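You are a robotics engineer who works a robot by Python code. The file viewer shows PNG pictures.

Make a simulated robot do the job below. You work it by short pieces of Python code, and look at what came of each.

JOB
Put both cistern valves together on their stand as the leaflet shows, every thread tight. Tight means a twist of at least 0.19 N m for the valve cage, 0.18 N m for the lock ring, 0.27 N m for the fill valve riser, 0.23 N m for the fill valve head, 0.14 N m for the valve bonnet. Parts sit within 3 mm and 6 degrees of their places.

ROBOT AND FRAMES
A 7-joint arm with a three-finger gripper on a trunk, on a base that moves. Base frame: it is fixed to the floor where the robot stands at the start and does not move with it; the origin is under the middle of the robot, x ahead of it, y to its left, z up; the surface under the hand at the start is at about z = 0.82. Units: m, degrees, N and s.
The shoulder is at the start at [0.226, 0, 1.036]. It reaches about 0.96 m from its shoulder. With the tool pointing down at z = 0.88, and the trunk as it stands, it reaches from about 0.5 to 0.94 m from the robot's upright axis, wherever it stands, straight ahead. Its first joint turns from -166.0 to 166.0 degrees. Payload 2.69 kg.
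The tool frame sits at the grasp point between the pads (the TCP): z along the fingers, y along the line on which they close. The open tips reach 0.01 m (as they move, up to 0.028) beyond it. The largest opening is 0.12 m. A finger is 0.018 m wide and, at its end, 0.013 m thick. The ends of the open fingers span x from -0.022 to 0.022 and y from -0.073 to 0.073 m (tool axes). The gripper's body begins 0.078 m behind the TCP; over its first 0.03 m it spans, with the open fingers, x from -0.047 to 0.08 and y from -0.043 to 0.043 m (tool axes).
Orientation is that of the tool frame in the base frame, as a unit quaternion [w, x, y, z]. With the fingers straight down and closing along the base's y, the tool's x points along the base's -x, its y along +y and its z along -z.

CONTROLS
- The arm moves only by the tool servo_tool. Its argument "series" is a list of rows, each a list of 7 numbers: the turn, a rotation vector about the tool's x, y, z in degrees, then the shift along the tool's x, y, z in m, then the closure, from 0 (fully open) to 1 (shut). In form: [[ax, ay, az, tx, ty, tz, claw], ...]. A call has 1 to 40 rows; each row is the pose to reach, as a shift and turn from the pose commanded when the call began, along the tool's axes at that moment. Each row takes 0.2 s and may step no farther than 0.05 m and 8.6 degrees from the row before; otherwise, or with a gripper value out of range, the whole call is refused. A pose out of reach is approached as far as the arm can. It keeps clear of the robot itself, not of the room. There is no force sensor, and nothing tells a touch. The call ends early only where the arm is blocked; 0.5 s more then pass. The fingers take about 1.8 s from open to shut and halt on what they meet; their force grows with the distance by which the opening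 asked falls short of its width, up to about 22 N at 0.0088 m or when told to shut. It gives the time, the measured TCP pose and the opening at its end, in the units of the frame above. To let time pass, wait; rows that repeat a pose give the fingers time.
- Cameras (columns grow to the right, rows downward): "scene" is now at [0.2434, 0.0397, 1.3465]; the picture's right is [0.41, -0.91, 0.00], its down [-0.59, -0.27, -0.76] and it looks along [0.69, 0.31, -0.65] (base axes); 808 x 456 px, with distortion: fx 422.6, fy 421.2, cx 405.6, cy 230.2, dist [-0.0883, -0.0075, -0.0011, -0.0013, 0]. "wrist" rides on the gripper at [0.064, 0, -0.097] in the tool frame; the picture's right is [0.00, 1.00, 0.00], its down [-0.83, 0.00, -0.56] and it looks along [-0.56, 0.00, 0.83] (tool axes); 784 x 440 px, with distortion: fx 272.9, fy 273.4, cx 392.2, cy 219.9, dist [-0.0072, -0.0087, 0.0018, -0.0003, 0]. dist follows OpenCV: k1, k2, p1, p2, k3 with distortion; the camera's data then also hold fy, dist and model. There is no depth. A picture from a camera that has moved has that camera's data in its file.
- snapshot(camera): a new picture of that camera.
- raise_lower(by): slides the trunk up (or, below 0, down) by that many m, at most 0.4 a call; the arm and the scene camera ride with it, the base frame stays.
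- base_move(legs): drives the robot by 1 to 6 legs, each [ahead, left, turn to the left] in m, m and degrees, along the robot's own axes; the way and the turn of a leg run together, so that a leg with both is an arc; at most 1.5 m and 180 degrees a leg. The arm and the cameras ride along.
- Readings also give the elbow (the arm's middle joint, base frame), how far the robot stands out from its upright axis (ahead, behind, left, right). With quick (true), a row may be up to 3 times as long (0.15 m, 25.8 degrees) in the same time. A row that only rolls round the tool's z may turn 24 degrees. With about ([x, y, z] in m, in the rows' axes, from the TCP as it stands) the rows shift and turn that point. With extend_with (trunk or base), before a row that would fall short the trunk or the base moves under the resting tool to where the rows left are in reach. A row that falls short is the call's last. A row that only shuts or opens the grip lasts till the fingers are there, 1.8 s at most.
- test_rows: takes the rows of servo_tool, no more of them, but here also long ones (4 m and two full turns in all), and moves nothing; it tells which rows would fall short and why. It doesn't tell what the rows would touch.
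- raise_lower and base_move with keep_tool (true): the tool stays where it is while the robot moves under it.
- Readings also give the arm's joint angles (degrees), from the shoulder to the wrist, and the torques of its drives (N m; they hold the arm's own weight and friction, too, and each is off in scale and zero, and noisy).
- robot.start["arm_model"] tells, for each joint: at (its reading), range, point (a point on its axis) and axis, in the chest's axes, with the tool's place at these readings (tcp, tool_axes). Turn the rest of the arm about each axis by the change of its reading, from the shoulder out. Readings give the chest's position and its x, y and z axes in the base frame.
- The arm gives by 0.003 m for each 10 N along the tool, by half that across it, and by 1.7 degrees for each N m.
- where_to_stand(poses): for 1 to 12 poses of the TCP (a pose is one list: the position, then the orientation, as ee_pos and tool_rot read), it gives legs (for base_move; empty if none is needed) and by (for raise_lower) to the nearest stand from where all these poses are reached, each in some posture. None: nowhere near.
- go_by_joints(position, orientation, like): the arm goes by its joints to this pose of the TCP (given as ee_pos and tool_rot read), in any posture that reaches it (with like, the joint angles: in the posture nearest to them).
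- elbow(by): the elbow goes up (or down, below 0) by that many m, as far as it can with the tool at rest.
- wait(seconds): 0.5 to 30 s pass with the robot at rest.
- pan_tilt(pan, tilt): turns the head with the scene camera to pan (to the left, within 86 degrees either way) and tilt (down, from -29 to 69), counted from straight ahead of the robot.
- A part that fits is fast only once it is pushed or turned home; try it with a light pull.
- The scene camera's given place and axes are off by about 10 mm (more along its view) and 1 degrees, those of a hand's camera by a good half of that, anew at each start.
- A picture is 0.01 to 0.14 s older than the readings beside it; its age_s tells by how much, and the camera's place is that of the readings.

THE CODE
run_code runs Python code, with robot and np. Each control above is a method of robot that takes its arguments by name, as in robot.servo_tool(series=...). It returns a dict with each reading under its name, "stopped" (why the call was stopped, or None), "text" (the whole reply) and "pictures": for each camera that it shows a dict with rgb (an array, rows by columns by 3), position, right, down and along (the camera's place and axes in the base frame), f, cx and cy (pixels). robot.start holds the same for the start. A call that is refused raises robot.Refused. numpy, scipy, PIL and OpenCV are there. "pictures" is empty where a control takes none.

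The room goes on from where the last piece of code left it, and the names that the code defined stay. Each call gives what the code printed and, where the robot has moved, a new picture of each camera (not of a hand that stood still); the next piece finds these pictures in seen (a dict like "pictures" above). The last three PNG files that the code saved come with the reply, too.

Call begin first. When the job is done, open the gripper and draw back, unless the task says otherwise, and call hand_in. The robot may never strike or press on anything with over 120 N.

Request:
begin()

```text
The code runs in /workdir/runs/start0.
time: 0.0
ee_pos: [0.5264, 0.3089, 1.0391]
tool_rot: [0.0, 0.0, 1.0, 0.0]
finger_gap: 0.12
joint angles: [6.5, 99.2, -60.5, 105.5, 108.3, -115.2, 105.5]
joint torques: [0.61, 16.36, 9.71, -1.29, 0.35, 0.12, 0.07]
elbow: [0.5794, -0.0061, 1.1101]
trunk travel left (down, up): [-0.613, 0.0]
robot x, y, heading: [-0.0034, 0.0019, 0.0]
stands out: [0.644, 0.306, 0.391, 0.306]
chest position: [0.1265, -0.0004, 1.036]
chest axes: [[1.0, 0.0, 0.0], [0.0, 1.0, 0.0], [0.0, 0.0, 1.0]]
head pan, tilt: [24.4, 40.8]
at 0 s; pictures: scene, wrist
```

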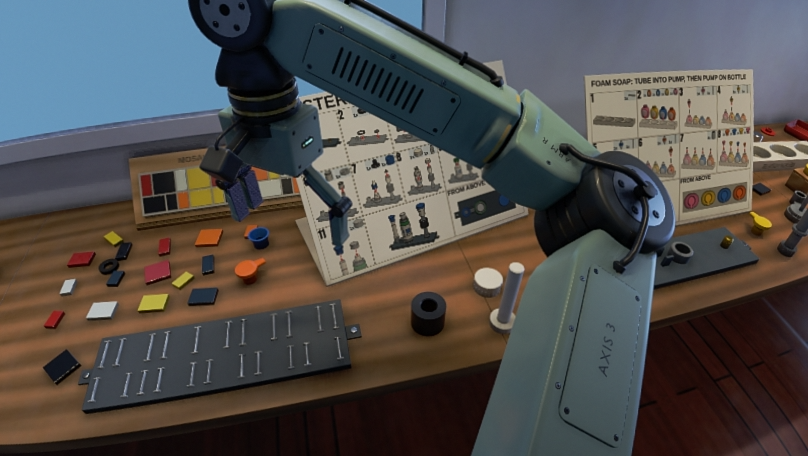

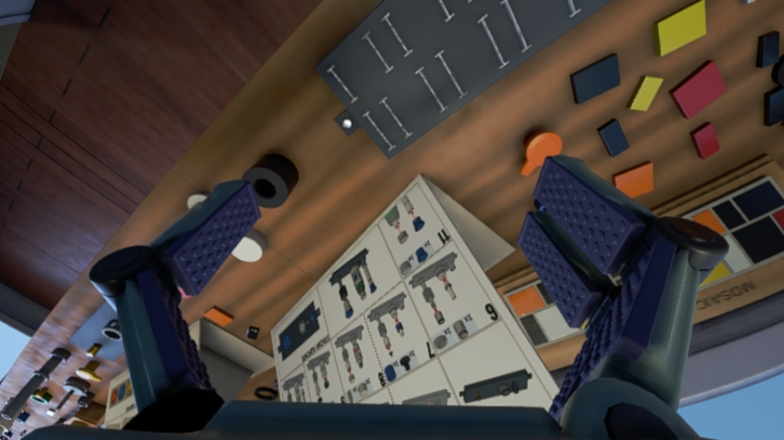

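```python
print(robot.start.keys())
for k,v in robot.start.items():
    if k!='pictures': print(k, v)
for k,p in robot.start['pictures'].items():
    print(k,{a:(b if a!='rgb' else b.shape) for a,b in p.items()})
print([m for m in dir(robot) if not m.startswith('_')])
```

```text
dict_keys(['stopped', 'text', 'time', 'ee_pos', 'tool_rot', 'finger_gap', 'joint angles', 'joint torques', 'elbow', 'trunk travel left (down, up)', 'robot x, y, heading', 'stands out', 'chest position', 'chest axes', 'head pan, tilt', 'pictures', 'arm_model'])
stopped None
text time: 0.0
ee_pos: [0.5264, 0.3089, 1.0391]
tool_rot: [0.0, 0.0, 1.0, 0.0]
finger_gap: 0.12
joint angles: [6.5, 99.2, -60.5, 105.5, 108.3, -115.2, 105.5]
joint torques: [0.61, 16.36, 9.71, -1.29, 0.35, 0.12, 0.07]
elbow: [0.5794, -0.0061, 1.1101]
trunk travel left (down, up): [-0.613, 0.0]
robot x, y, heading: [-0.0034, 0.0019, 0.0]
stands out: [0.644, 0.306, 0.391, 0.306]
chest position: [0.1265, -0.0004, 1.036]
chest axes: [[1.0, 0.0, 0.0], [0.0, 1.0, 0.0], [0.0, 0.0, 1.0]]
head pan, tilt: [24.4, 40.8]
time 0.0
ee_pos [0.5264, 0.3089, 1.0391]
tool_rot [0.0, 0.0, 1.0, 0.0]
finger_gap 0.12
joint angles [6.5, 99.2, -60.5, 105.5, 108.3, -115.2, 105.5]
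joint torques [0.61, 16.36, 9.71, -1.29, 0.35, 0.12, 0.07]
elbow [0.5794, -0.0061, 1.1101]
trunk travel left (down, up) [-0.613, 0.0]
robot x, y, heading [-0.0034, 0.0019, 0.0]
stands out [0.644, 0.306, 0.391, 0.306]
chest position [0.1265, -0.0004, 1.036]
chest axes [[1.0, 0.0, 0.0], [0.0, 1.0, 0.0], [0.0, 0.0, 1.0]]
head pan, tilt [24.4, 40.8]
arm_model {'at': [6.51, 99.23, -60.53, 105.49, 108.3, -115.16, 105.53], 'range': [[-164.0, 164.0], [-66.0, 124.0], [-147.0, 147.0], [2.0, 147.0], [-164.0, 164.0], [-115.0, 115.0], [-172.0, 172.0]], 'point': [[0.1, 0.0, 0.1], [0.1, 0.0, 0.0], [0.2059, -0.0121, 0.0173], [0.4538, -0.0094, 0.0749], [0.4594, 0.0955, 0.1339], [0.4, 0.3089, 0.238], [0.4, 0.3089, 0.168]], 'axis': [[0.0, 0.0, -1.0], [-0.1133, -0.9936, 0.0], [0.9807, -0.1119, 0.1605], [-0.1946, -0.4729, 0.8593], [-0.2424, 0.8721, 0.4251], [0.9635, 0.2678, 0.0001], [0.0001, 0.0, -1.0]], 'slides': [False, False, False, False, False, False, False], 'tcp': [0.4, 0.3089, 0.0026], 'tool_axes': [[-1.0, -0.0001, -0.0001], [-0.0001, 1.0, 0.0], [0.0001, 0.0, -1.0]]}
scene {'position': array([0.2434, 0.0397, 1.3465]), 'right': array([ 0.4136, -0.9105,  0.    ]), 'down': array([-0.5946, -0.2701, -0.7573]), 'along': array([ 0.6895,  0.3132, -0.6531]), 'f': 422.6, 'cx': 405.6, 'cy': 230.2, 'fy': 421.2, 'dist': array([-0.0883, -0.0075, -0.0011, -0.0013,  0.    ]), 'model': 'radial', 'age_s': 0.033, 'rgb': (456, 808, 3)}
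wrist {'position': array([0.4618, 0.3068, 1.1345]), 'right': array([-4.8e-03,  1.0e+00, -2.0e-04]), 'down': array([0.8306, 0.0041, 0.5568]), 'along': array([ 0.5568,  0.0025, -0.8306]), 'f': 272.9, 'cx': 392.2, 'cy': 219.9, 'fy': 273.4, 'dist': array([-0.0072, -0.0087,  0.0018, -0.0003,  0.    ]), 'model': 'radial', 'age_s': 0.039, 'rgb': (440, 784, 3)}
['Refused', 'start']
at 0 s; pictures: none, as the robot has not moved
```

```python
import cv2, os, pickle
from PIL import Image
from scipy.spatial.transform import Rotation as Rot
np.set_printoptions(precision=4, suppress=True, linewidth=150)
S={'last':robot.start}
def save(img,name,scale=1):
    if scale!=1: img=cv2.resize(img,None,fx=scale,fy=scale,interpolation=cv2.INTER_CUBIC)
    Image.fromarray(img).save(name)
def snap(cam):
    r=robot.snapshot(camera=cam)
    return r['pictures'][cam]
r=robot.pan_tilt(pan=-30,tilt=40); print(r['text'], r['pictures'].keys())
p1=snap('scene'); save(p1['rgb'],'a.png',1.5)
r=robot.pan_tilt(pan=-60,tilt=35)
p2=snap('scene'); save(p2['rgb'],'b.png',1.5)
r=robot.pan_tilt(pan=60,tilt=35)
p3=snap('scene'); save(p3['rgb'],'c.png',1.5)
```

```text
time: 1.6
ee_pos: [0.5264, 0.3089, 1.0391]
tool_rot: [0.0, 0.0, 1.0, 0.0]
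finger_gap: 0.12
joint angles: [6.5, 99.2, -60.5, 105.5, 108.3, -115.2, 105.5]
joint torques: [0.63, 16.63, 9.8, -1.42, 0.35, 0.08, 0.04]
elbow: [0.5794, -0.0061, 1.1101]
trunk travel left (down, up): [-0.613, 0.0]
robot x, y, heading: [-0.0034, 0.0019, 0.0]
stands out: [0.644, 0.306, 0.391, 0.306]
chest position: [0.1265, -0.0004, 1.036]
chest axes: [[1.0, 0.0, 0.0], [0.0, 1.0, 0.0], [0.0, 0.0, 1.0]]
head pan, tilt: [-30.0, 40.0] dict_keys([])
at 5 s; pictures: scene, wrist, a.png, b.png, c.png
```

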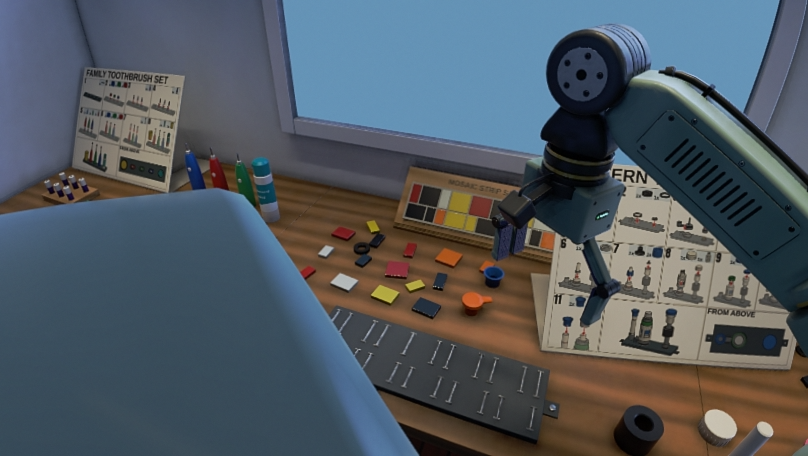

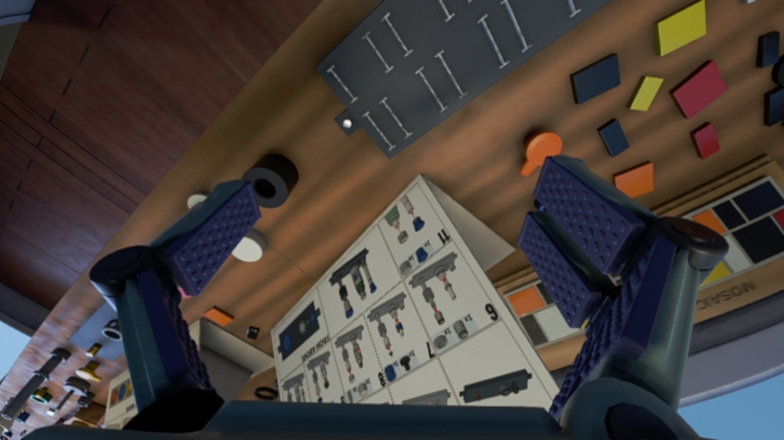

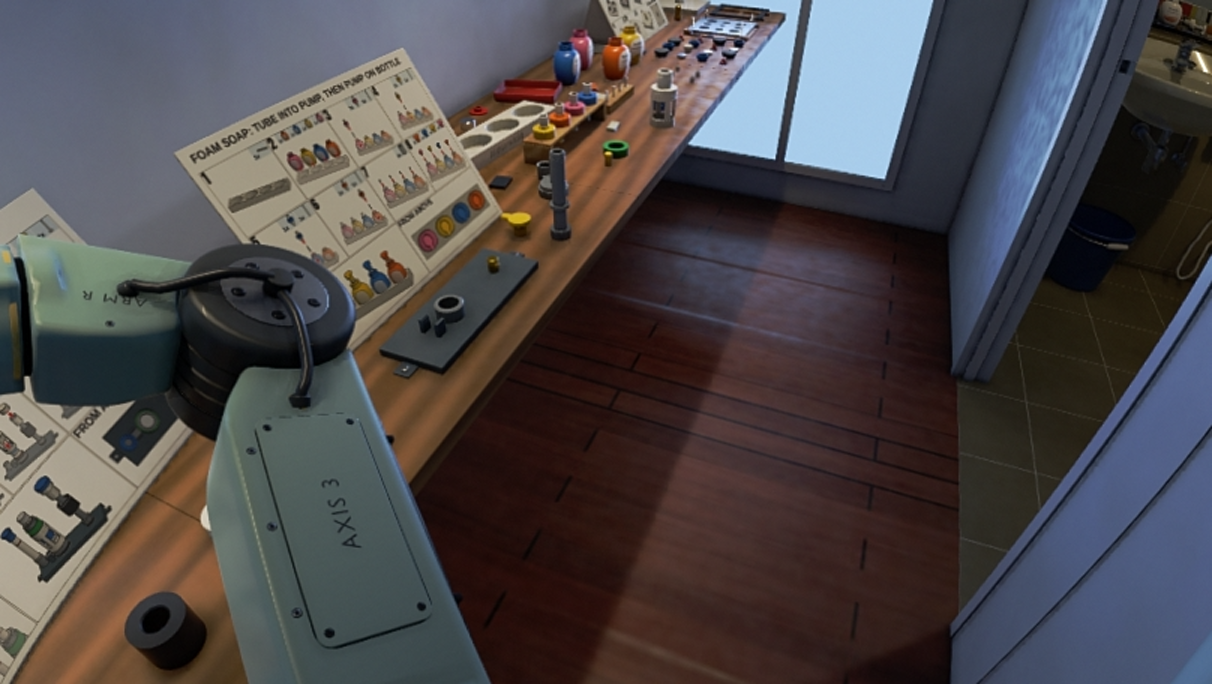

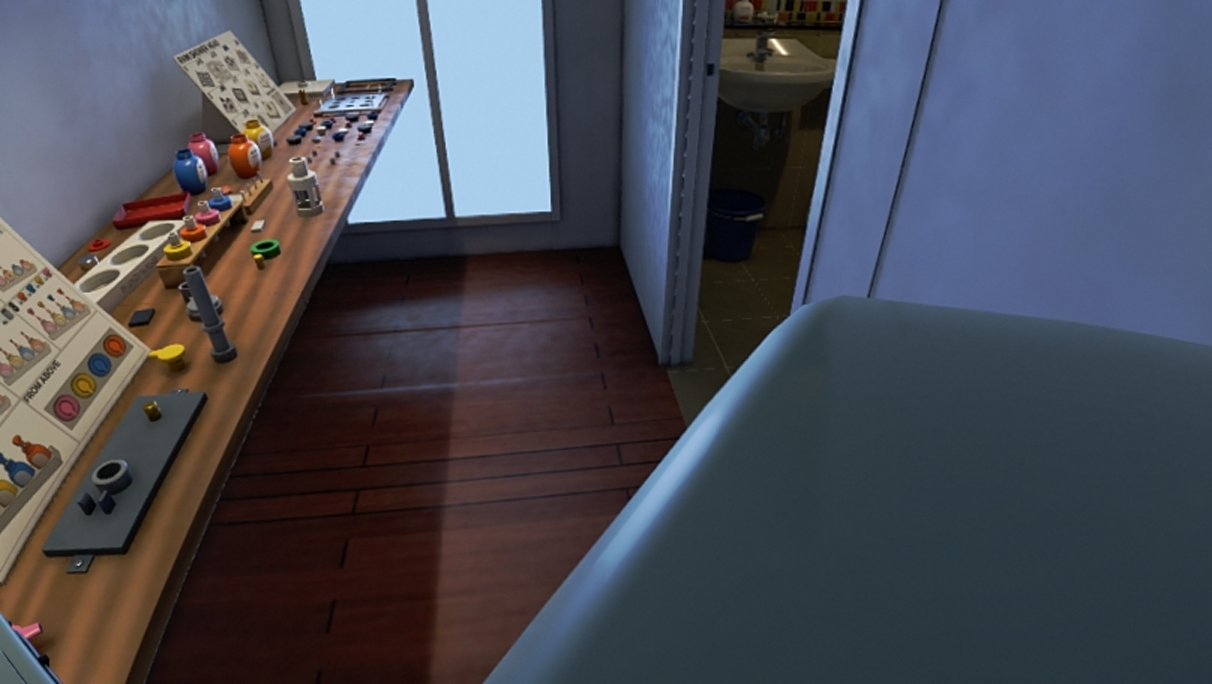

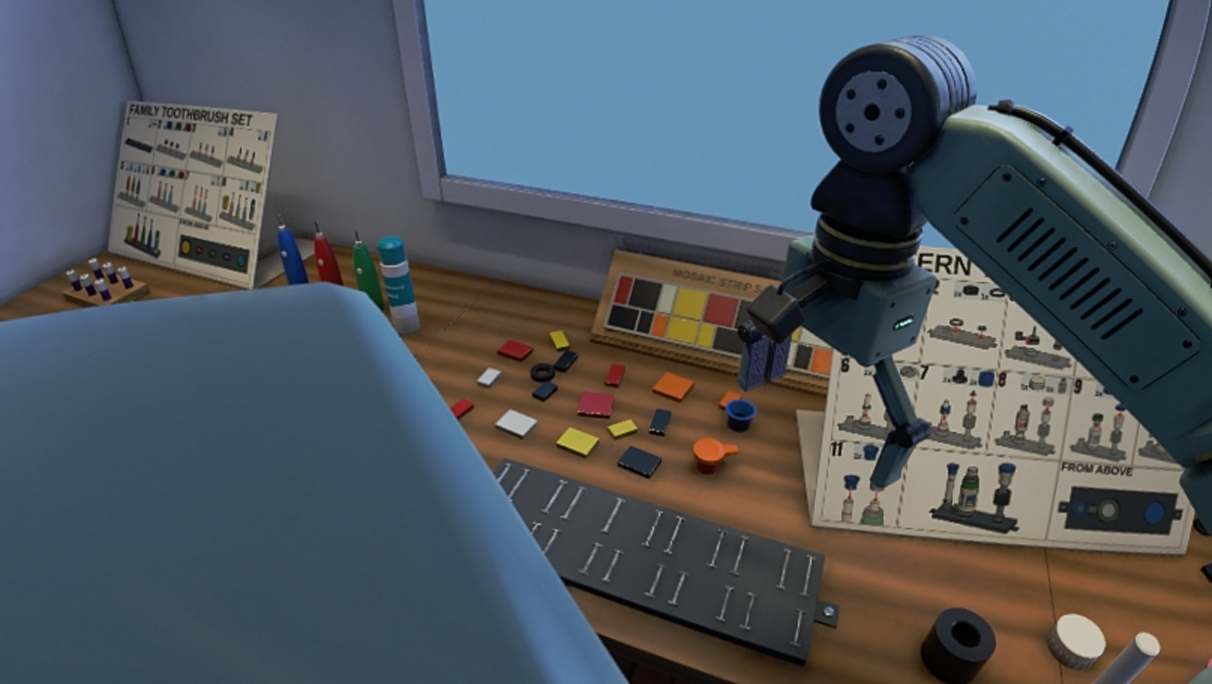

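```python
def Kof(p): return np.array([[p['f'],0,p['cx']],[0,p['fy'],p['cy']],[0,0,1.]])
def Rof(p): return np.stack([p['right'],p['down'],p['along']],1)
def ray(p,u,v):
    x=cv2.undistortPointsIter(np.array([[[u,v]]],float),Kof(p),np.array(p['dist']),None,None,(cv2.TERM_CRITERIA_COUNT|cv2.TERM_CRITERIA_EPS,100,1e-9))[0,0]
    d=Rof(p)@np.array([x[0],x[1],1.]); return d/np.linalg.norm(d)
def onz(p,u,v,z=0.82):
    d=ray(p,u,v); o=np.array(p['position']); return o+d*(z-o[2])/d[2]
def proj(p,X):
    X=np.atleast_2d(np.array(X,float)); Xc=(X-p['position'])@Rof(p)
    return cv2.projectPoints(Xc,np.zeros(3),np.zeros(3),Kof(p),np.array(p['dist']))[0][:,0]
def tri(obs):
    A=np.zeros((3,3));b=np.zeros(3)
    for p,u,v in obs:
        d=ray(p,u,v);M=np.eye(3)-np.outer(d,d);A+=M;b+=M@p['position']
    X=np.linalg.solve(A,b)
    return X,[np.round(proj(p,X)[0]-[u,v],1) for p,u,v in obs]
p0=robot.start['pictures']['scene']
for n,(u,v) in dict(edge1=(100,447),edge2=(480,363),edge3=(660,320),edge4=(800,280),float_=(428,322),cap=(488,287),rod=(503,325),leafL=(327,285),leafR=(527,213)).items(): print(n,onz(p0,u,v))
for n,(u,v) in dict(edge1=(420,480),edge2=(690,145),edge3=(785,15),st1=(381,355),st2=(443,372),st3=(538,268),riser=(561,236),cage=(662,122),green=(616,150)).items(): print(n,onz(p1,u/1.5,v/1.5))
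print(onz(p1,1000/1.5,390/1.5,0),onz(p1,955/1.5,380/1.5,0),onz(p1,950/1.5,235/1.5,0),onz(p1,950/1.5,630/1.5,0))
```

```text
edge1 [0.2553 0.4689 0.82  ]
edge2 [0.5806 0.0775 0.82  ]
edge3 [ 0.7667 -0.1655  0.82  ]
edge4 [ 0.972  -0.4356  0.82  ]
float_ [0.6171 0.1718 0.82  ]
cap [0.724  0.1079 0.82  ]
rod [0.6584 0.0649 0.82  ]
leafL [0.6176 0.3533 0.82  ]
leafR [0.9492 0.0909 0.82  ]
edge1 [ 0.6924 -0.0826  0.82  ]
edge2 [ 1.2705 -0.8419  0.82  ]
edge3 [ 2.1312 -1.9073  0.82  ]
st1 [ 0.9132 -0.0993  0.82  ]
st2 [ 0.8419 -0.1588  0.82  ]
st3 [ 0.9964 -0.361   0.82  ]
riser [ 1.0647 -0.4344  0.82  ]
cage [ 1.4114 -0.8651  0.82  ]
green [ 1.3241 -0.6917  0.82  ]
[ 0.8181 -1.8139  0.    ] [ 0.9261 -1.723   0.    ] [ 1.5348 -2.5111  0.    ] [ 0.391  -1.0152  0.    ]
at 5 s; pictures: none, as the robot has not moved
```

```python
def st(r=None):
    if r is not None: S['last']=r
    r=S['last']
    print('t',r['time'],'pos',r['ee_pos'],'q',r['tool_rot'],'gap',r['finger_gap'],'stopped',r['stopped'])
    print(' j',r['joint angles'],'tau',r['joint torques'],'base',r['robot x, y, heading'],'elbow',r['elbow'],'trunk',r['trunk travel left (down, up)'])
r=robot.pan_tilt(pan=0,tilt=35)
r=robot.base_move(legs=[[0,0,38.3]]); st(r); print(r['text'])
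r=robot.pan_tilt(pan=-15,tilt=33)
```

```text
t 9.3 pos [0.2324, 0.5637, 1.0388] q [-0.001, -0.319, 0.948, 0.0] gap 0.12 stopped None
 j [6.5, 99.3, -60.6, 105.5, 108.3, -115.2, 105.5] tau [0.95, 16.04, 10.0, -1.14, 0.38, 0.18, 0.02] base [-0.0004, -0.0009, 36.8] elbow [0.4641, 0.3432, 1.1119] trunk [-0.613, 0.0]
time: 9.3
ee_pos: [0.2324, 0.5637, 1.0388]
tool_rot: [-0.001, -0.319, 0.948, 0.0]
finger_gap: 0.12
joint angles: [6.5, 99.3, -60.6, 105.5, 108.3, -115.2, 105.5]
joint torques: [0.95, 16.04, 10.0, -1.14, 0.38, 0.18, 0.02]
elbow: [0.4641, 0.3432, 1.1119]
trunk travel left (down, up): [-0.613, 0.0]
robot x, y, heading: [-0.0004, -0.0009, 36.8]
stands out: [0.644, 0.306, 0.39, 0.306]
chest position: [0.1002, 0.0754, 1.0358]
chest axes: [[0.7964, 0.6048, 0.0], [-0.6048, 0.7964, 0.0001], [0.0001, -0.0001, 1.0]]
head pan, tilt: [0.1, 34.9]
at 10 s; pictures: scene, wrist
```

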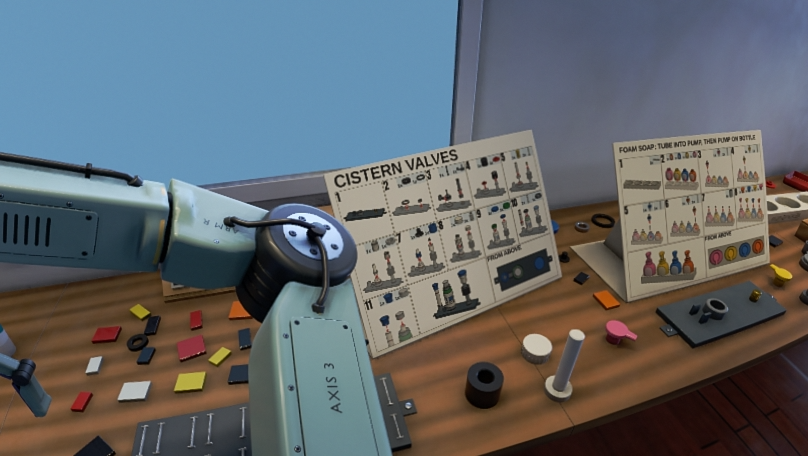

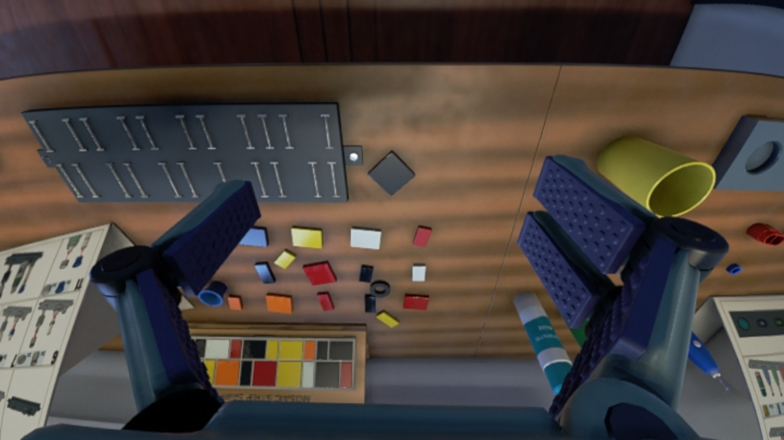

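```python
ps=seen['scene']
save(ps['rgb'][120:370,310:580],'a.png',4.5)
AM=robot.start['arm_model']
Q0=np.array(AM['at']);PT=np.array(AM['point']);AX=np.array(AM['axis']);AX/=np.linalg.norm(AX,axis=1)[:,None];RNG=np.array(AM['range'])
TCP0=np.array(AM['tcp']);TR0=np.array(AM['tool_axes']).T
def fk(q,full=False):
    R=np.eye(3);t=np.zeros(3);pts=[];axs=[]
    for i in range(7):
        pts.append(R@PT[i]+t);axs.append(R@AX[i])
        Ri=Rot.from_rotvec(AX[i]*np.radians(q[i]-Q0[i])).as_matrix();ti=PT[i]-Ri@PT[i]
        t=R@ti+t;R=R@Ri
    if full: return R@TCP0+t,R@TR0,np.array(pts),np.array(axs)
    return R@TCP0+t,R@TR0
for q in ([0,0,0,0,0,0,0],[0,90,0,0,0,0,0],[0,90,0,90,0,0,0],[0,90,0,90,0,90,0]):
    a=fk(q,True);print(q,a[0],'\n',a[1],'\n',a[2],'\n',a[3])
for n,(u,v) in dict(bl=(374,358),br=(562,278),float_=(484,392),cap=(536,352),rod=(559,390),st1=(656,314),st2=(690,345),st3=(786,311),st4=(750,281)).items(): print(n,onz(ps,u,v))
print(tri([(ps,532,130),(p0,502,61)]), tri([(ps,562,278),(p0,527,213)]))
```

```text
[0, 0, 0, 0, 0, 0, 0] [ 0.1002  0.     -0.9554] 
 [[-1.     -0.0001  0.0001]
 [-0.0001  1.     -0.0001]
 [-0.0001 -0.0001 -1.    ]] 
 [[ 0.1     0.      0.1   ]
 [ 0.1     0.      0.    ]
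 [ 0.1    -0.     -0.108 ]
 [ 0.1354 -0.     -0.36  ]
 [ 0.1001 -0.     -0.4752]
 [ 0.1002  0.     -0.72  ]
 [ 0.1002  0.     -0.79  ]] 
 [[ 0.      0.     -1.    ]
 [ 0.0001 -1.      0.    ]
 [ 0.0001 -0.0001 -1.    ]
 [ 0.0001 -1.      0.0001]
 [ 0.0001 -0.0001 -1.    ]
 [ 0.0001 -1.      0.0001]
 [ 0.0001 -0.0001 -1.    ]]
[0, 90, 0, 0, 0, 0, 0] [1.0554 0.0001 0.0002] 
 [[ 0.0001 -0.      1.    ]
 [-0.      1.      0.    ]
 [-1.     -0.      0.0001]] 
 [[ 0.1     0.      0.1   ]
 [ 0.1     0.      0.    ]
 [ 0.208  -0.     -0.    ]
 [ 0.46    0.      0.0354]
 [ 0.5752  0.      0.0001]
 [ 0.82    0.0001  0.0002]
 [ 0.89    0.0001  0.0002]] 
 [[ 0.      0.     -1.    ]
 [ 0.0001 -1.      0.    ]
 [ 1.      0.      0.0001]
 [ 0.     -1.      0.    ]
 [ 1.     -0.      0.0001]
 [-0.     -1.     -0.    ]
 [ 1.      0.      0.0001]]
[0, 90, 0, 90, 0, 0, 0] [0.4952 0.0001 0.6307] 
 [[ 1.     -0.     -0.0001]
 [ 0.      1.      0.    ]
 [ 0.0001 -0.      1.    ]] 
 [[ 0.1     0.      0.1   ]
 [ 0.1     0.      0.    ]
 [ 0.208  -0.     -0.    ]
 [ 0.46    0.      0.0354]
 [ 0.4953  0.      0.1506]
 [ 0.4952  0.0001  0.3953]
 [ 0.4952  0.0001  0.4653]] 
 [[ 0.      0.     -1.    ]
 [ 0.0001 -1.      0.    ]
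 [ 1.      0.      0.0001]
 [ 0.     -1.      0.    ]
 [-0.0001  0.      1.    ]
 [ 0.0001 -1.      0.    ]
 [-0.0001  0.      1.    ]]
[0, 90, 0, 90, 0, 90, 0] [0.2598 0.0001 0.3953] 
 [[-0.0001 -0.0001 -1.    ]
 [-0.      1.     -0.0001]
 [ 1.      0.     -0.0001]] 
 [[ 0.1     0.      0.1   ]
 [ 0.1     0.      0.    ]
 [ 0.208  -0.     -0.    ]
 [ 0.46    0.      0.0354]
 [ 0.4953  0.      0.1506]
 [ 0.4952  0.0001  0.3953]
 [ 0.4252  0.0001  0.3953]] 
 [[ 0.      0.     -1.    ]
 [ 0.0001 -1.      0.    ]
 [ 1.      0.      0.0001]
 [ 0.     -1.      0.    ]
 [-0.0001  0.      1.    ]
 [ 0.0001 -1.      0.    ]
 [-1.     -0.0001 -0.0001]]
bl [0.6184 0.3511 0.82  ]
br [0.9431 0.0869 0.82  ]
float_ [0.621  0.1709 0.82  ]
cap [0.7279 0.1093 0.82  ]
rod [0.6648 0.0652 0.82  ]
st1 [ 0.8987 -0.091   0.82  ]
st2 [ 0.836  -0.1443  0.82  ]
st3 [ 0.9992 -0.3584  0.82  ]
st4 [ 1.0798 -0.3034  0.82  ]
(array([1.0332, 0.2021, 1.084 ]), [array([-0.1,  0.3]), array([ 0.1, -0.3])]) (array([0.9175, 0.0886, 0.8414]), [array([ 0.2, -0.9]), array([-0.2,  0.9])])
at 10 s; pictures: a.png
```

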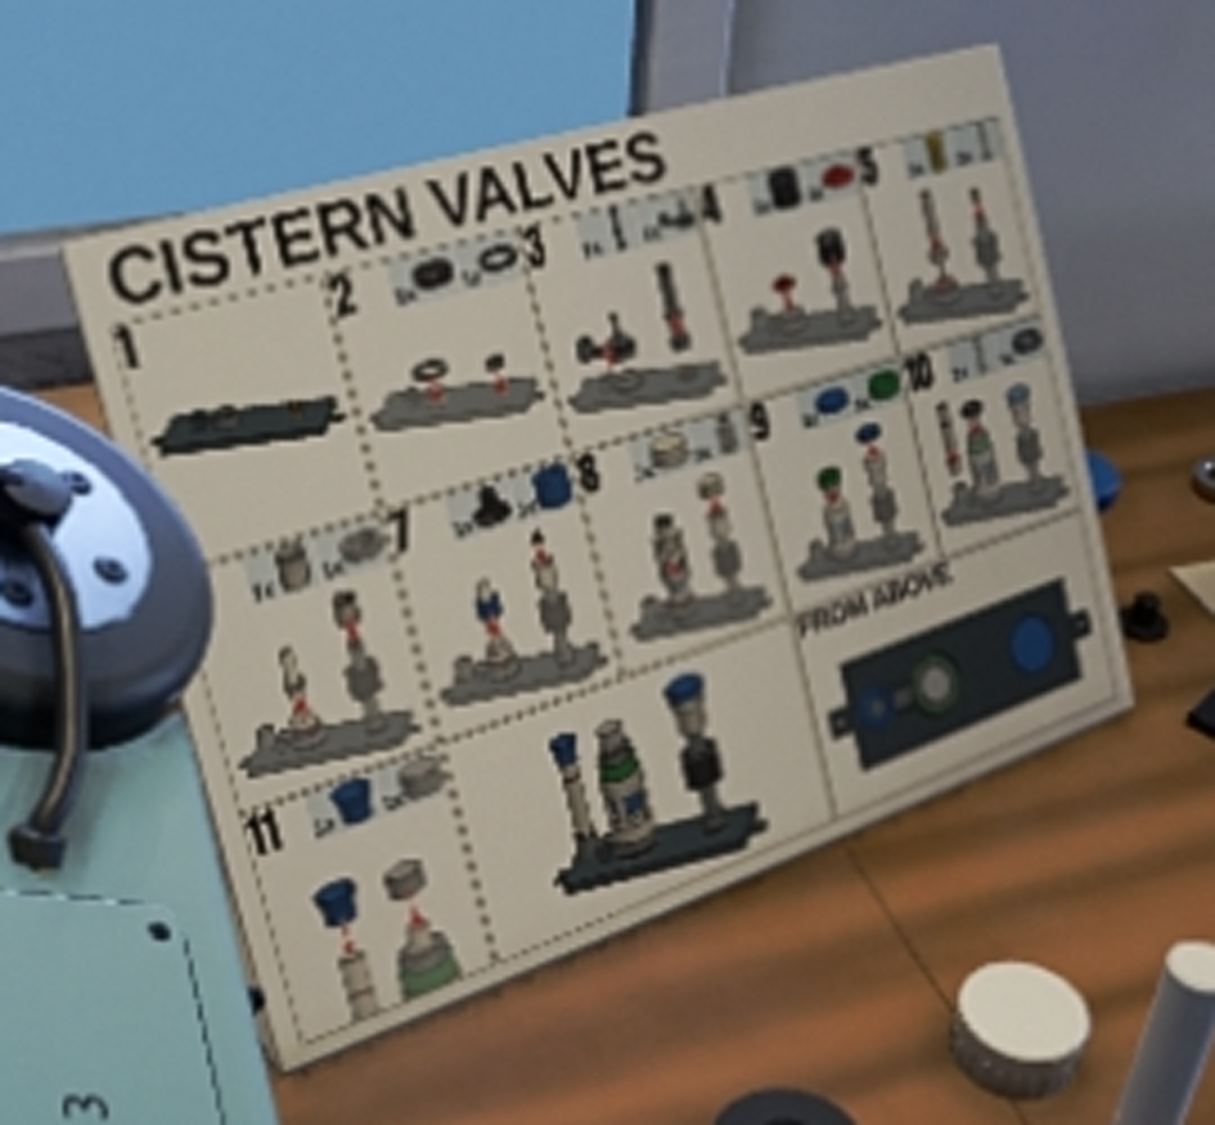

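```python
TH=np.radians(38.3)
RB=Rot.from_euler('z',TH).as_matrix()   # bench->world
def q2R(q): return Rot.from_quat([q[1],q[2],q[3],q[0]]).as_matrix()
def R2q(R):
    x=Rot.from_matrix(R).as_quat(); return [float(x[3]),float(x[0]),float(x[1]),float(x[2])]
def meas(r=None):
    r=r or S['last']; return RB.T@np.array(r['ee_pos']),RB.T@q2R(r['tool_rot'])
def chest(r=None):
    r=r or S['last']; return RB.T@np.array(r['chest position']),RB.T@np.array(r['chest axes']).T
def tob(p):
    p=dict(p)
    for k in ('position','right','down','along'): p[k]=RB.T@np.array(p[k])
    return p
PICS=[]
def snap(cam):
    r=robot.snapshot(camera=cam)
    p=tob(r['pictures'][cam]); p['cam']=cam
    rr=r if 'ee_pos' in r else S['last']
    p['tP'],p['tR']=meas(rr); p['gap']=rr['finger_gap']; p['id']=len(PICS); p['head']=rr.get('head pan, tilt'); p['base']=rr.get('robot x, y, heading')
    PICS.append(p); return p
def yawof(R): # direction of the tool's +x (camera side) in bench frame
    return np.degrees(np.arctan2(R[1,0],R[0,0]))
def Rdown(yaw):
    c,s=np.cos(np.radians(yaw)),np.sin(np.radians(yaw))
    return np.array([[c,s,0],[s,-c,0],[0,0,-1.]])
def st(r=None):
    if r is not None: S['last']=r
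    r=S['last'];P,R=meas()
    b=r['robot x, y, heading'];bb=RB.T@[b[0],b[1],0]
    print('t',r['time'],'P',P,'yaw %.1f'%yawof(R),'zax',R[:,2].round(3),'gap',r['finger_gap'],'stop',r['stopped'])
    print('   j',r['joint angles'],'tau',r['joint torques'],'base',bb[:2].round(3),round(b[2]-38.3,1),'elb',(RB.T@r['elbow']).round(3),'trunk',r['trunk travel left (down, up)'])
def sync():
    S['P'],S['R']=meas()
S['claw']=0.0
def rows_to(P0,R0,way,step,astep):
    rows=[];Pa,Ra,ca=P0,R0,S['claw']
    for (P,R,c) in way:
        P=Pa if P is None else np.array(P,float);R=Ra if R is None else R;c=ca if c is None else c
        rv=Rot.from_matrix(Ra.T@R).as_rotvec()
        n=int(max(1,np.ceil(np.linalg.norm(P-Pa)/step-1e-9),np.ceil(np.degrees(np.linalg.norm(rv))/astep-1e-9)))
        for i in range(1,n+1):
            f=i/n;rows.append((Pa+(P-Pa)*f,Ra@Rot.from_rotvec(rv*f).as_matrix(),ca+(c-ca)*f))
        Pa,Ra,ca=P,R,c
    return rows
def rel(rows,P0,R0):
    return [[*map(float,np.degrees(Rot.from_matrix(R0.T@R).as_rotvec())),*map(float,R0.T@(P-P0)),float(c)] for P,R,c in rows]
class Stop(Exception): pass
def send(rows,**kw):
    while rows:
        P0,R0=S['P'],S['R']
        n=0
        while n<min(40,len(rows)) and (n==0 or Rot.from_matrix(R0.T@rows[n][1]).magnitude()<np.radians(172)): n+=1
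        ch,rows=rows[:n],rows[n:]
        r=robot.servo_tool(series=rel(ch,P0,R0),**kw);S['last']=r
        S['P'],S['R'],S['claw']=ch[-1]
        if r['stopped']:
            sync();print('STOPPED:',r['stopped']);raise Stop(r['stopped'])
    return r
def move(P=None,R=None,claw=None,step=0.03,astep=8,resync=True):
    if resync: sync()
    return send(rows_to(S['P'],S['R'],[(P,R,claw)],step,astep))
def ik(P,R,q0,ch=None,w=0.0,qpref=None,it=200):
    cp,cR=ch or chest()
    Pt=cR.T@(np.array(P)-cp);Rt=cR.T@R;q=np.array(q0,float)
    for k in range(it):
        p,Rr,pts,axs=fk(q,True)
        e=np.r_[Pt-p,0.3*Rot.from_matrix(Rt@Rr.T).as_rotvec()]
        J=np.vstack([np.cross(axs,p-pts).T,0.3*axs.T])
        free=np.ones(7)
        for _ in range(3):
            Jf=J*free;Ji=Jf.T@np.linalg.inv(Jf@Jf.T+1e-4*np.eye(6));dq=Ji@e
            if qpref is not None and k<it-30: dq+=(np.eye(7)-Ji@Jf)@(free*w*np.radians(np.array(qpref)-q))
            qn=q+np.degrees(dq);bad=((qn<RNG[:,0])&(q<=RNG[:,0]+1e-6))|((qn>RNG[:,1])&(q>=RNG[:,1]-1e-6))
            if not bad.any():break
            free[bad]=0
        m=np.abs(dq).max()
        if m>0.2:dq*=0.2/m
        q=np.clip(q+np.degrees(dq),RNG[:,0],RNG[:,1])
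        if np.linalg.norm(e)<2e-5 and (qpref is None or k>=it-30):break
    return q,np.linalg.norm(e)
r=robot.wait(seconds=0.5);st(r)
p=snap('wrist');print(p['position'],p['tP'],p['tR'].T@(p['position']-p['tP']))
ch0=(np.array([0.1265,0,1.036]),np.eye(3))
for u in (0.55,0.6,0.65,0.7,0.75,0.8):
  for z in (0.83,0.95,1.05,1.1,1.15):
    best=None
    for q0 in ([0,100,-90,90,90,-100,0],[-30,110,-130,90,60,-100,0]):
        q,e=ik([u,0,z],Rdown(180),q0,ch0)
        if best is None or e<best[1]-1e-4:best=(q,e)
    print(u,z,best[0].round(0),round(best[1],4))
```

```text
t 11.0 P [0.5316 0.2987 1.0387] yaw 178.9 zax [-0.002  0.001 -1.   ] gap 0.12 stop None
   j [6.5, 99.2, -60.5, 105.5, 108.3, -115.2, 105.5] tau [0.39, 16.08, 9.73, -1.49, 0.34, 0.09, 0.06] base [-0.001 -0.   ] -1.5 elb [ 0.577 -0.018  1.112] trunk [-0.613, 0.0]
[0.4669 0.2993 1.1348] [0.5316 0.2987 1.0387] [ 0.0649 -0.0005 -0.096 ]
0.55 0.83 [ 69.  92. -85. 138.  95. -92.  69.] 0.0
0.55 0.95 [  67.   98.  -67.  132.  112. -101.   69.] 0.0
0.55 1.05 [  65.  105.  -55.  122.  123. -109.   68.] 0.0
0.55 1.1 [  64.  109.  -51.  116.  127. -113.   67.] 0.0
0.55 1.15 [  64.  116.  -49.  109.  131. -115.   64.] 0.0
0.6 0.83 [ 64.  92. -86. 129.  94. -92.  64.] 0.0
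0.6 0.95 [  63.   99.  -70.  124.  109. -101.   64.] 0.0
0.6 1.05 [  61.  106.  -60.  114.  119. -109.   62.] 0.0
0.6 1.1 [  60.  110.  -56.  108.  122. -113.   61.] 0.0
0.6 1.15 [  60.  116.  -55.  101.  126. -115.   58.] 0.0
0.65 0.83 [ 60.  92. -87. 119.  93. -92.  60.] 0.0
0.65 0.95 [  59.  100.  -73.  114.  106. -101.   59.] 0.0
0.65 1.05 [  56.  107.  -64.  106.  115. -109.   57.] 0.0
0.65 1.1 [  55.  111.  -61.  100.  118. -113.   56.] 0.0
0.65 1.15 [  54.  117.  -60.   92.  122. -115.   53.] 0.0
0.7 0.83 [ 55.  92. -87. 109.  93. -92.  55.] 0.0
0.7 0.95 [  54.  100.  -76.  105.  104. -101.   54.] 0.0
0.7 1.05 [  51.  108.  -68.   96.  111. -108.   51.] 0.0
0.7 1.1 [  50.  112.  -66.   90.  114. -113.   50.] 0.0
0.7 1.15 [  48.  118.  -66.   82.  118. -115.   47.] 0.0
0.75 0.83 [ 49.  92. -88.  98.  92. -92.  49.] 0.0
0.75 0.95 [  48.  101.  -78.   94.  102. -101.   48.] 0.0
0.75 1.05 [  45.  108.  -72.   85.  108. -109.   45.] 0.0
0.75 1.1 [  43.  113.  -70.   78.  110. -113.   43.] 0.0
0.75 1.15 [  41.  119.  -72.   70.  114. -115.   39.] 0.0
0.8 0.83 [ 43.  92. -88.  86.  92. -92.  43.] 0.0
0.8 0.95 [  42.  101.  -80.   81.  100. -101.   42.] 0.0
0.8 1.05 [  38.  109.  -76.   72.  104. -109.   38.] 0.0
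0.8 1.1 [  35.  113.  -75.   64.  106. -113.   35.] 0.0
0.8 1.15 [  32.  120.  -79.   55.  110. -115.   30.] 0.0
at 11 s; pictures: scene, wrist
```

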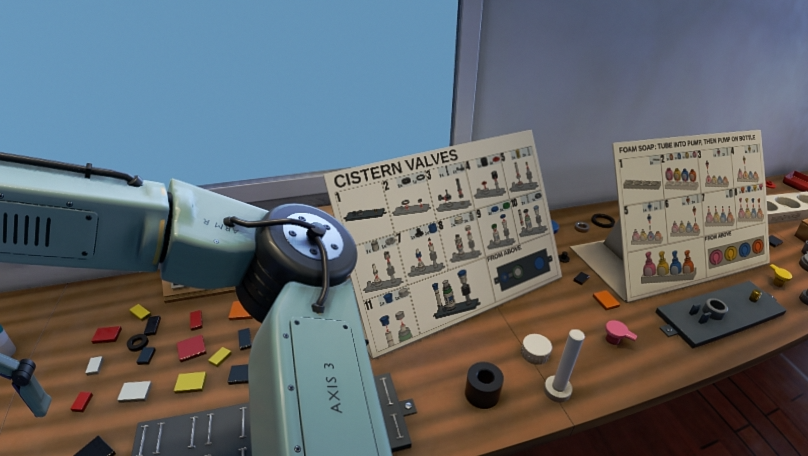

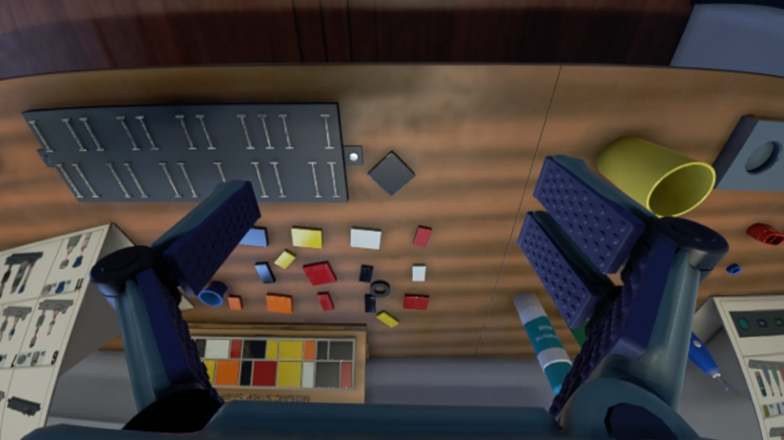

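```python
move([0.56,0.25,1.13],Rdown(180));st()
move([0.58,0.1,1.13],Rdown(180));st()
r=robot.base_move(legs=[[0.04,0,1.5],[0,-0.33,0]]);st(r)
r=robot.pan_tilt(pan=-5,tilt=35);st(r)
```

```text
t 12.3 P [0.5623 0.249  1.1292] yaw 179.9 zax [ 0.001  0.002 -1.   ] gap 0.12 stop None
   j [16.0, 113.5, -59.0, 95.8, 119.6, -115.3, 92.1] tau [0.19, 14.86, 8.91, -2.42, 0.3, 0.06, 0.13] base [-0.001 -0.   ] -1.5 elb [ 0.543 -0.068  1.194] trunk [-0.613, 0.0]
t 13.9 P [0.5762 0.1029 1.1342] yaw 179.9 zax [ 0.001  0.004 -1.   ] gap 0.12 stop None
   j [41.7, 113.2, -53.6, 104.9, 125.2, -115.1, 78.0] tau [0.2, 13.79, 8.34, -3.57, 0.35, 0.0, 0.04] base [-0.001 -0.   ] -1.5 elb [ 0.482 -0.201  1.197] trunk [-0.613, 0.0]
t 17.2 P [ 0.6173 -0.1992  1.1335] yaw -178.7 zax [-0.001 -0.002 -1.   ] gap 0.12 stop None
   j [41.5, 113.3, -53.7, 104.8, 125.1, -115.2, 78.0] tau [0.21, 13.65, 8.17, -3.1, 0.36, 0.12, 0.05] base [ 0.045 -0.314] 0.3 elb [ 0.53  -0.502  1.2  ] trunk [-0.613, 0.0]
t 18.3 P [ 0.615  -0.1976  1.134 ] yaw -178.7 zax [-0.001 -0.002 -1.   ] gap 0.12 stop None
   j [41.5, 113.3, -53.7, 104.8, 125.1, -115.2, 78.0] tau [0.49, 13.53, 8.34, -3.32, 0.39, 0.06, 0.07] base [ 0.045 -0.313] 0.3 elb [ 0.53  -0.502  1.2  ] trunk [-0.613, 0.0]
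at 18 s; pictures: scene, wrist
```

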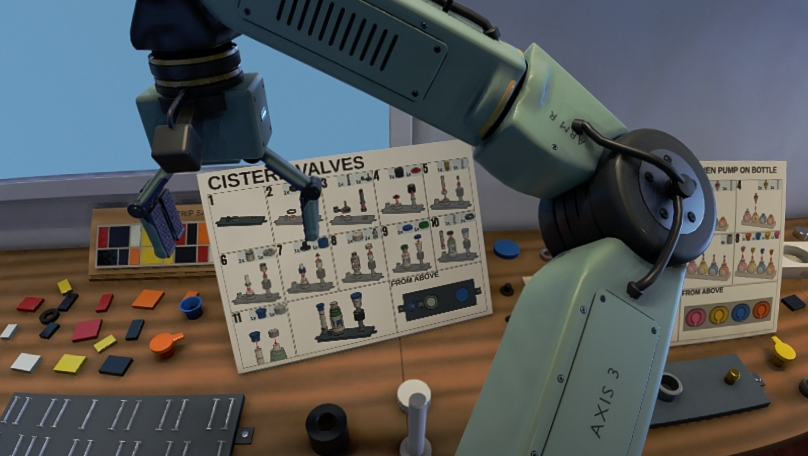

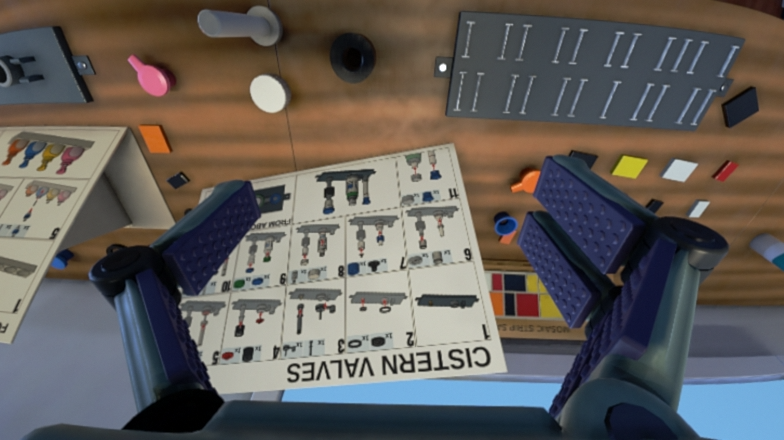

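```python
A=[];B=[];C=[];D=[];E=[];F=[]
for i in range(10):
    r=robot.pan_tilt(pan=-5+2*(i%2),tilt=35);S['last']=r
    p=snap('wrist');P,R=meas(r);cp,cR=chest(r)
    f,fR=fk(r['joint angles'])
    A.append(P);B.append(p['position']);C.append(cp+cR@f);D.append(f);E.append(cp)
    F.append(np.r_[np.degrees(Rot.from_matrix(R@Rdown(180).T).as_rotvec()),np.degrees(Rot.from_matrix(Rof(p)@Rof(PICS[1]).T).as_rotvec()),np.degrees(Rot.from_matrix(cR@fR@Rdown(180).T).as_rotvec())])
    print(P,p['tP'],p['position'],r['joint angles'],r['robot x, y, heading'])
for n,x in zip('ee cam fkworld fk chest rot'.split(),(A,B,C,D,E,F)): print(n,np.mean(x,0),np.std(x,0))
pw=snap('wrist');ps2=snap('scene');ps1=tob(ps)
print(robot.snapshot(camera='wrist').keys())
```

```text
[ 0.6151 -0.1975  1.134 ] [ 0.6151 -0.1975  1.134 ] [ 0.551  -0.2003  1.2307] [41.5, 113.3, -53.7, 104.8, 125.1, -115.2, 78.0] [0.2292, -0.2181, 38.6]
[ 0.615  -0.1974  1.134 ] [ 0.615  -0.1974  1.134 ] [ 0.551  -0.2003  1.2307] [41.5, 113.3, -53.7, 104.8, 125.1, -115.2, 78.0] [0.2292, -0.2181, 38.6]
[ 0.6151 -0.1975  1.134 ] [ 0.6151 -0.1975  1.134 ] [ 0.551  -0.2003  1.2307] [41.5, 113.3, -53.7, 104.8, 125.1, -115.2, 78.0] [0.2292, -0.2181, 38.6]
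[ 0.615  -0.1974  1.134 ] [ 0.615  -0.1974  1.134 ] [ 0.551  -0.2003  1.2307] [41.5, 113.3, -53.7, 104.8, 125.1, -115.2, 78.0] [0.2292, -0.2181, 38.6]
[ 0.615  -0.1974  1.134 ] [ 0.615  -0.1974  1.134 ] [ 0.551  -0.2003  1.2307] [41.5, 113.3, -53.7, 104.8, 125.1, -115.2, 78.0] [0.2292, -0.2181, 38.6]
[ 0.6151 -0.1975  1.134 ] [ 0.6151 -0.1975  1.134 ] [ 0.551  -0.2003  1.2307] [41.5, 113.3, -53.7, 104.8, 125.1, -115.2, 78.0] [0.2292, -0.2181, 38.6]
[ 0.615  -0.1974  1.134 ] [ 0.615  -0.1974  1.134 ] [ 0.551  -0.2003  1.2307] [41.5, 113.3, -53.7, 104.8, 125.1, -115.2, 78.0] [0.2292, -0.2181, 38.6]
[ 0.615  -0.1974  1.134 ] [ 0.615  -0.1974  1.134 ] [ 0.551  -0.2003  1.2307] [41.5, 113.3, -53.7, 104.8, 125.1, -115.2, 78.0] [0.2292, -0.2181, 38.6]
[ 0.615  -0.1974  1.134 ] [ 0.615  -0.1974  1.134 ] [ 0.551  -0.2003  1.2307] [41.5, 113.3, -53.7, 104.8, 125.1, -115.2, 78.0] [0.2292, -0.2181, 38.6]
[ 0.615  -0.1974  1.134 ] [ 0.615  -0.1974  1.134 ] [ 0.551  -0.2003  1.2307] [41.5, 113.3, -53.7, 104.8, 125.1, -115.2, 78.0] [0.2292, -0.2181, 38.6]
ee [ 0.615  -0.1975  1.134 ] [0. 0. 0.]
cam [ 0.551  -0.2003  1.2307] [0. 0. 0.]
fkworld [ 0.6161 -0.198   1.1344] [0. 0. 0.]
fk [0.4486 0.1135 0.0975] [0. 0. 0.]
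chest [ 0.1682 -0.314   1.0369] [0. 0. 0.]
rot [-0.1082  0.0376  1.3236 -0.0001 -0.0002 -0.0001 -0.0803 -0.0387  1.412 ] [0.     0.     0.     0.0004 0.0006 0.0003 0.     0.     0.    ]
dict_keys(['stopped', 'text', 'taken', 'pictures'])
at 29 s; pictures: scene, wrist
```

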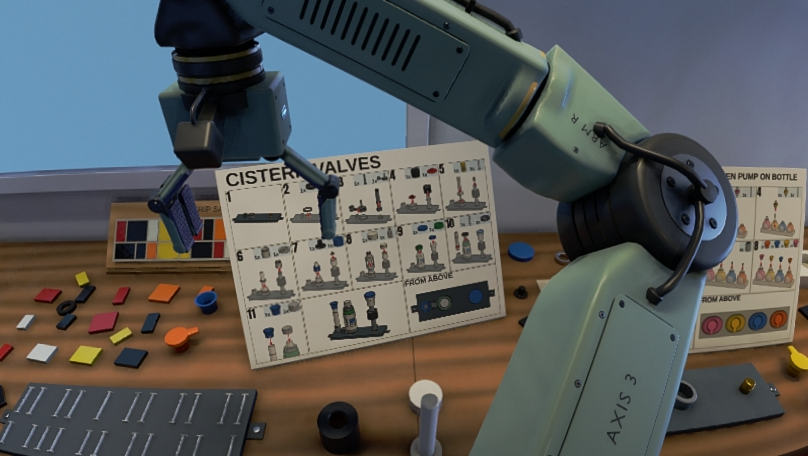

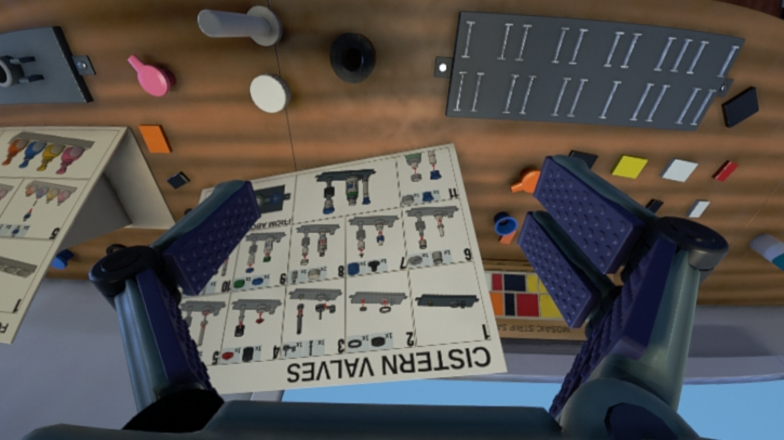

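```python
p0b=tob(p0)
TL=tri([(ps1,323,173),(ps2,215,168),(pw,508,372)]);print(TL)
BL=tri([(ps1,374,358),(ps2,253,369),(pw,453,143),(p0b,327,285)]);print(BL)
TR=tri([(ps1,532,130),(ps2,485,140),(p0b,502,61)]);print(TR)
BR=tri([(ps1,562,278),(ps2,506,316),(p0b,527,213),(pw,203,189)]);print(BR)
print(tri([(ps1,577,334),(ps2,430,400),(p0b,516,267),(pw,207,19)]))
```

```text
(array([ 0.8387, -0.0719,  1.088 ]), [array([0.4, 1.1]), array([-0.2,  2.9]), array([0.8, 6.3])])
(array([ 0.6807, -0.1082,  0.8436]), [array([2.8, 0.7]), array([-3.6,  2.2]), array([0.6, 4.3]), array([1.4, 0.2])])
(array([ 0.922 , -0.4733,  1.0896]), [array([0.3, 0.3]), array([0.3, 0.3]), array([-0.6, -0.6])])
(array([ 0.7642, -0.4957,  0.8492]), [array([ 2.7, -0.4]), array([-3.9,  2. ]), array([1.4, 1.4]), array([0.1, 4.3])])
(array([ 0.5457, -0.3487,  0.9623]), [array([4.5, 0.1]), array([-5.4,  3.2]), array([ 1.7, -1.1]), array([3.7, 7.6])])
at 29 s; pictures: none, as the robot has not moved
```

```python
LC=np.array([TL[0],TR[0],BR[0],BL[0]])
def leafframe():
    ex=(LC[1]+LC[2]-LC[0]-LC[3])/2;ey=(LC[2]+LC[3]-LC[0]-LC[1])/2
    n=np.cross(ey,ex);n/=np.linalg.norm(n)
    return ex,ey,n,LC.mean(0)
ex,ey,ln,lc=leafframe();print(ln)
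def Rtilt(yaw,pitch):
    # tool pitched so that the fingers point away from the camera side by pitch degrees
    return Rdown(yaw)@Rot.from_euler('y',-pitch,degrees=True).as_matrix()
print(Rtilt(192,30)[:,2])
def go(P=None,R=None,claw=None,step=0.035,astep=8): return move(P,R,claw,step,astep,resync=False)
sync()
LV=[]
for a,b in [(-0.3,-0.25),(0,-0.25),(0.3,-0.25),(0.3,0.15),(0,0.15),(-0.3,0.15)]:
    P=lc+a*ex+b*ey+0.09*ln
    go(P,Rtilt(192,25));print(P);st();LV.append(snap('wrist'))
save(np.vstack([LV[i]['rgb'][::-1,::-1] for i in (0,2)]),'a.png',1.5)
save(np.vstack([LV[i]['rgb'][::-1,::-1] for i in (3,5)]),'b.png',1.5)
```

```text
[-0.8167 -0.1676  0.5522]
[ 0.4891  0.104  -0.866 ]
[ 0.7424 -0.1767  1.0769]
t 30.0 P [ 0.7437 -0.1753  1.0758] yaw -167.6 zax [ 0.409  0.086 -0.909] gap 0.12 stop None
   j [42.8, 108.5, -62.5, 110.0, 95.6, -96.0, 59.6] tau [1.12, 14.78, 9.81, -3.19, -0.26, 0.47, 0.16] base [ 0.045 -0.313] 0.3 elb [ 0.539 -0.515  1.166] trunk [-0.613, 0.0]
[ 0.7674 -0.2951  1.0779]
t 31.2 P [ 0.7683 -0.2957  1.0767] yaw -167.7 zax [ 0.413  0.089 -0.906] gap 0.12 stop None
   j [56.4, 102.4, -59.0, 108.7, 94.9, -96.7, 43.8] tau [0.67, 15.96, 9.81, -1.94, -0.12, 0.47, 0.14] base [ 0.045 -0.313] 0.3 elb [ 0.486 -0.586  1.133] trunk [-0.613, 0.0]
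[ 0.7924 -0.4134  1.079 ]
t 32.5 P [ 0.7922 -0.4122  1.0758] yaw -167.7 zax [ 0.413  0.089 -0.906] gap 0.12 stop None
   j [65.0, 97.8, -57.9, 101.5, 93.2, -97.4, 26.8] tau [0.69, 17.78, 10.1, -0.76, 0.05, 0.67, 0.12] base [ 0.045 -0.313] 0.3 elb [ 0.445 -0.621  1.108] trunk [-0.613, 0.0]
[ 0.7292 -0.4251  0.982 ]
t 34.4 P [ 0.7318 -0.4249  0.98  ] yaw -167.8 zax [ 0.413  0.085 -0.907] gap 0.12 stop None
   j [76.4, 88.2, -62.5, 119.8, 89.1, -93.4, 30.4] tau [0.93, 14.83, 10.4, -1.1, 0.09, 0.6, 0.09] base [ 0.045 -0.313] 0.3 elb [ 0.386 -0.655  1.038] trunk [-0.613, 0.0]
[ 0.7042 -0.3068  0.981 ]
t 35.7 P [ 0.7078 -0.3069  0.98  ] yaw -168.0 zax [ 0.416  0.089 -0.905] gap 0.12 stop None
   j [65.5, 93.2, -63.2, 128.0, 89.4, -93.4, 50.9] tau [0.93, 13.28, 10.0, -2.05, -0.07, 0.5, 0.08] base [ 0.045 -0.313] 0.3 elb [ 0.449 -0.624  1.07 ] trunk [-0.609, 0.004]
[ 0.6792 -0.1884  0.9799]
t 36.9 P [ 0.6808 -0.1919  0.9785] yaw -168.0 zax [ 0.416  0.089 -0.905] gap 0.12 stop None
   j [49.1, 99.3, -65.7, 130.0, 89.0, -94.2, 70.3] tau [0.67, 12.93, 9.55, -2.0, -0.15, 0.39, 0.08] base [ 0.045 -0.313] 0.3 elb [ 0.523 -0.558  1.106] trunk [-0.609, 0.004]
at 37 s; pictures: scene, wrist, a.png, b.png
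```

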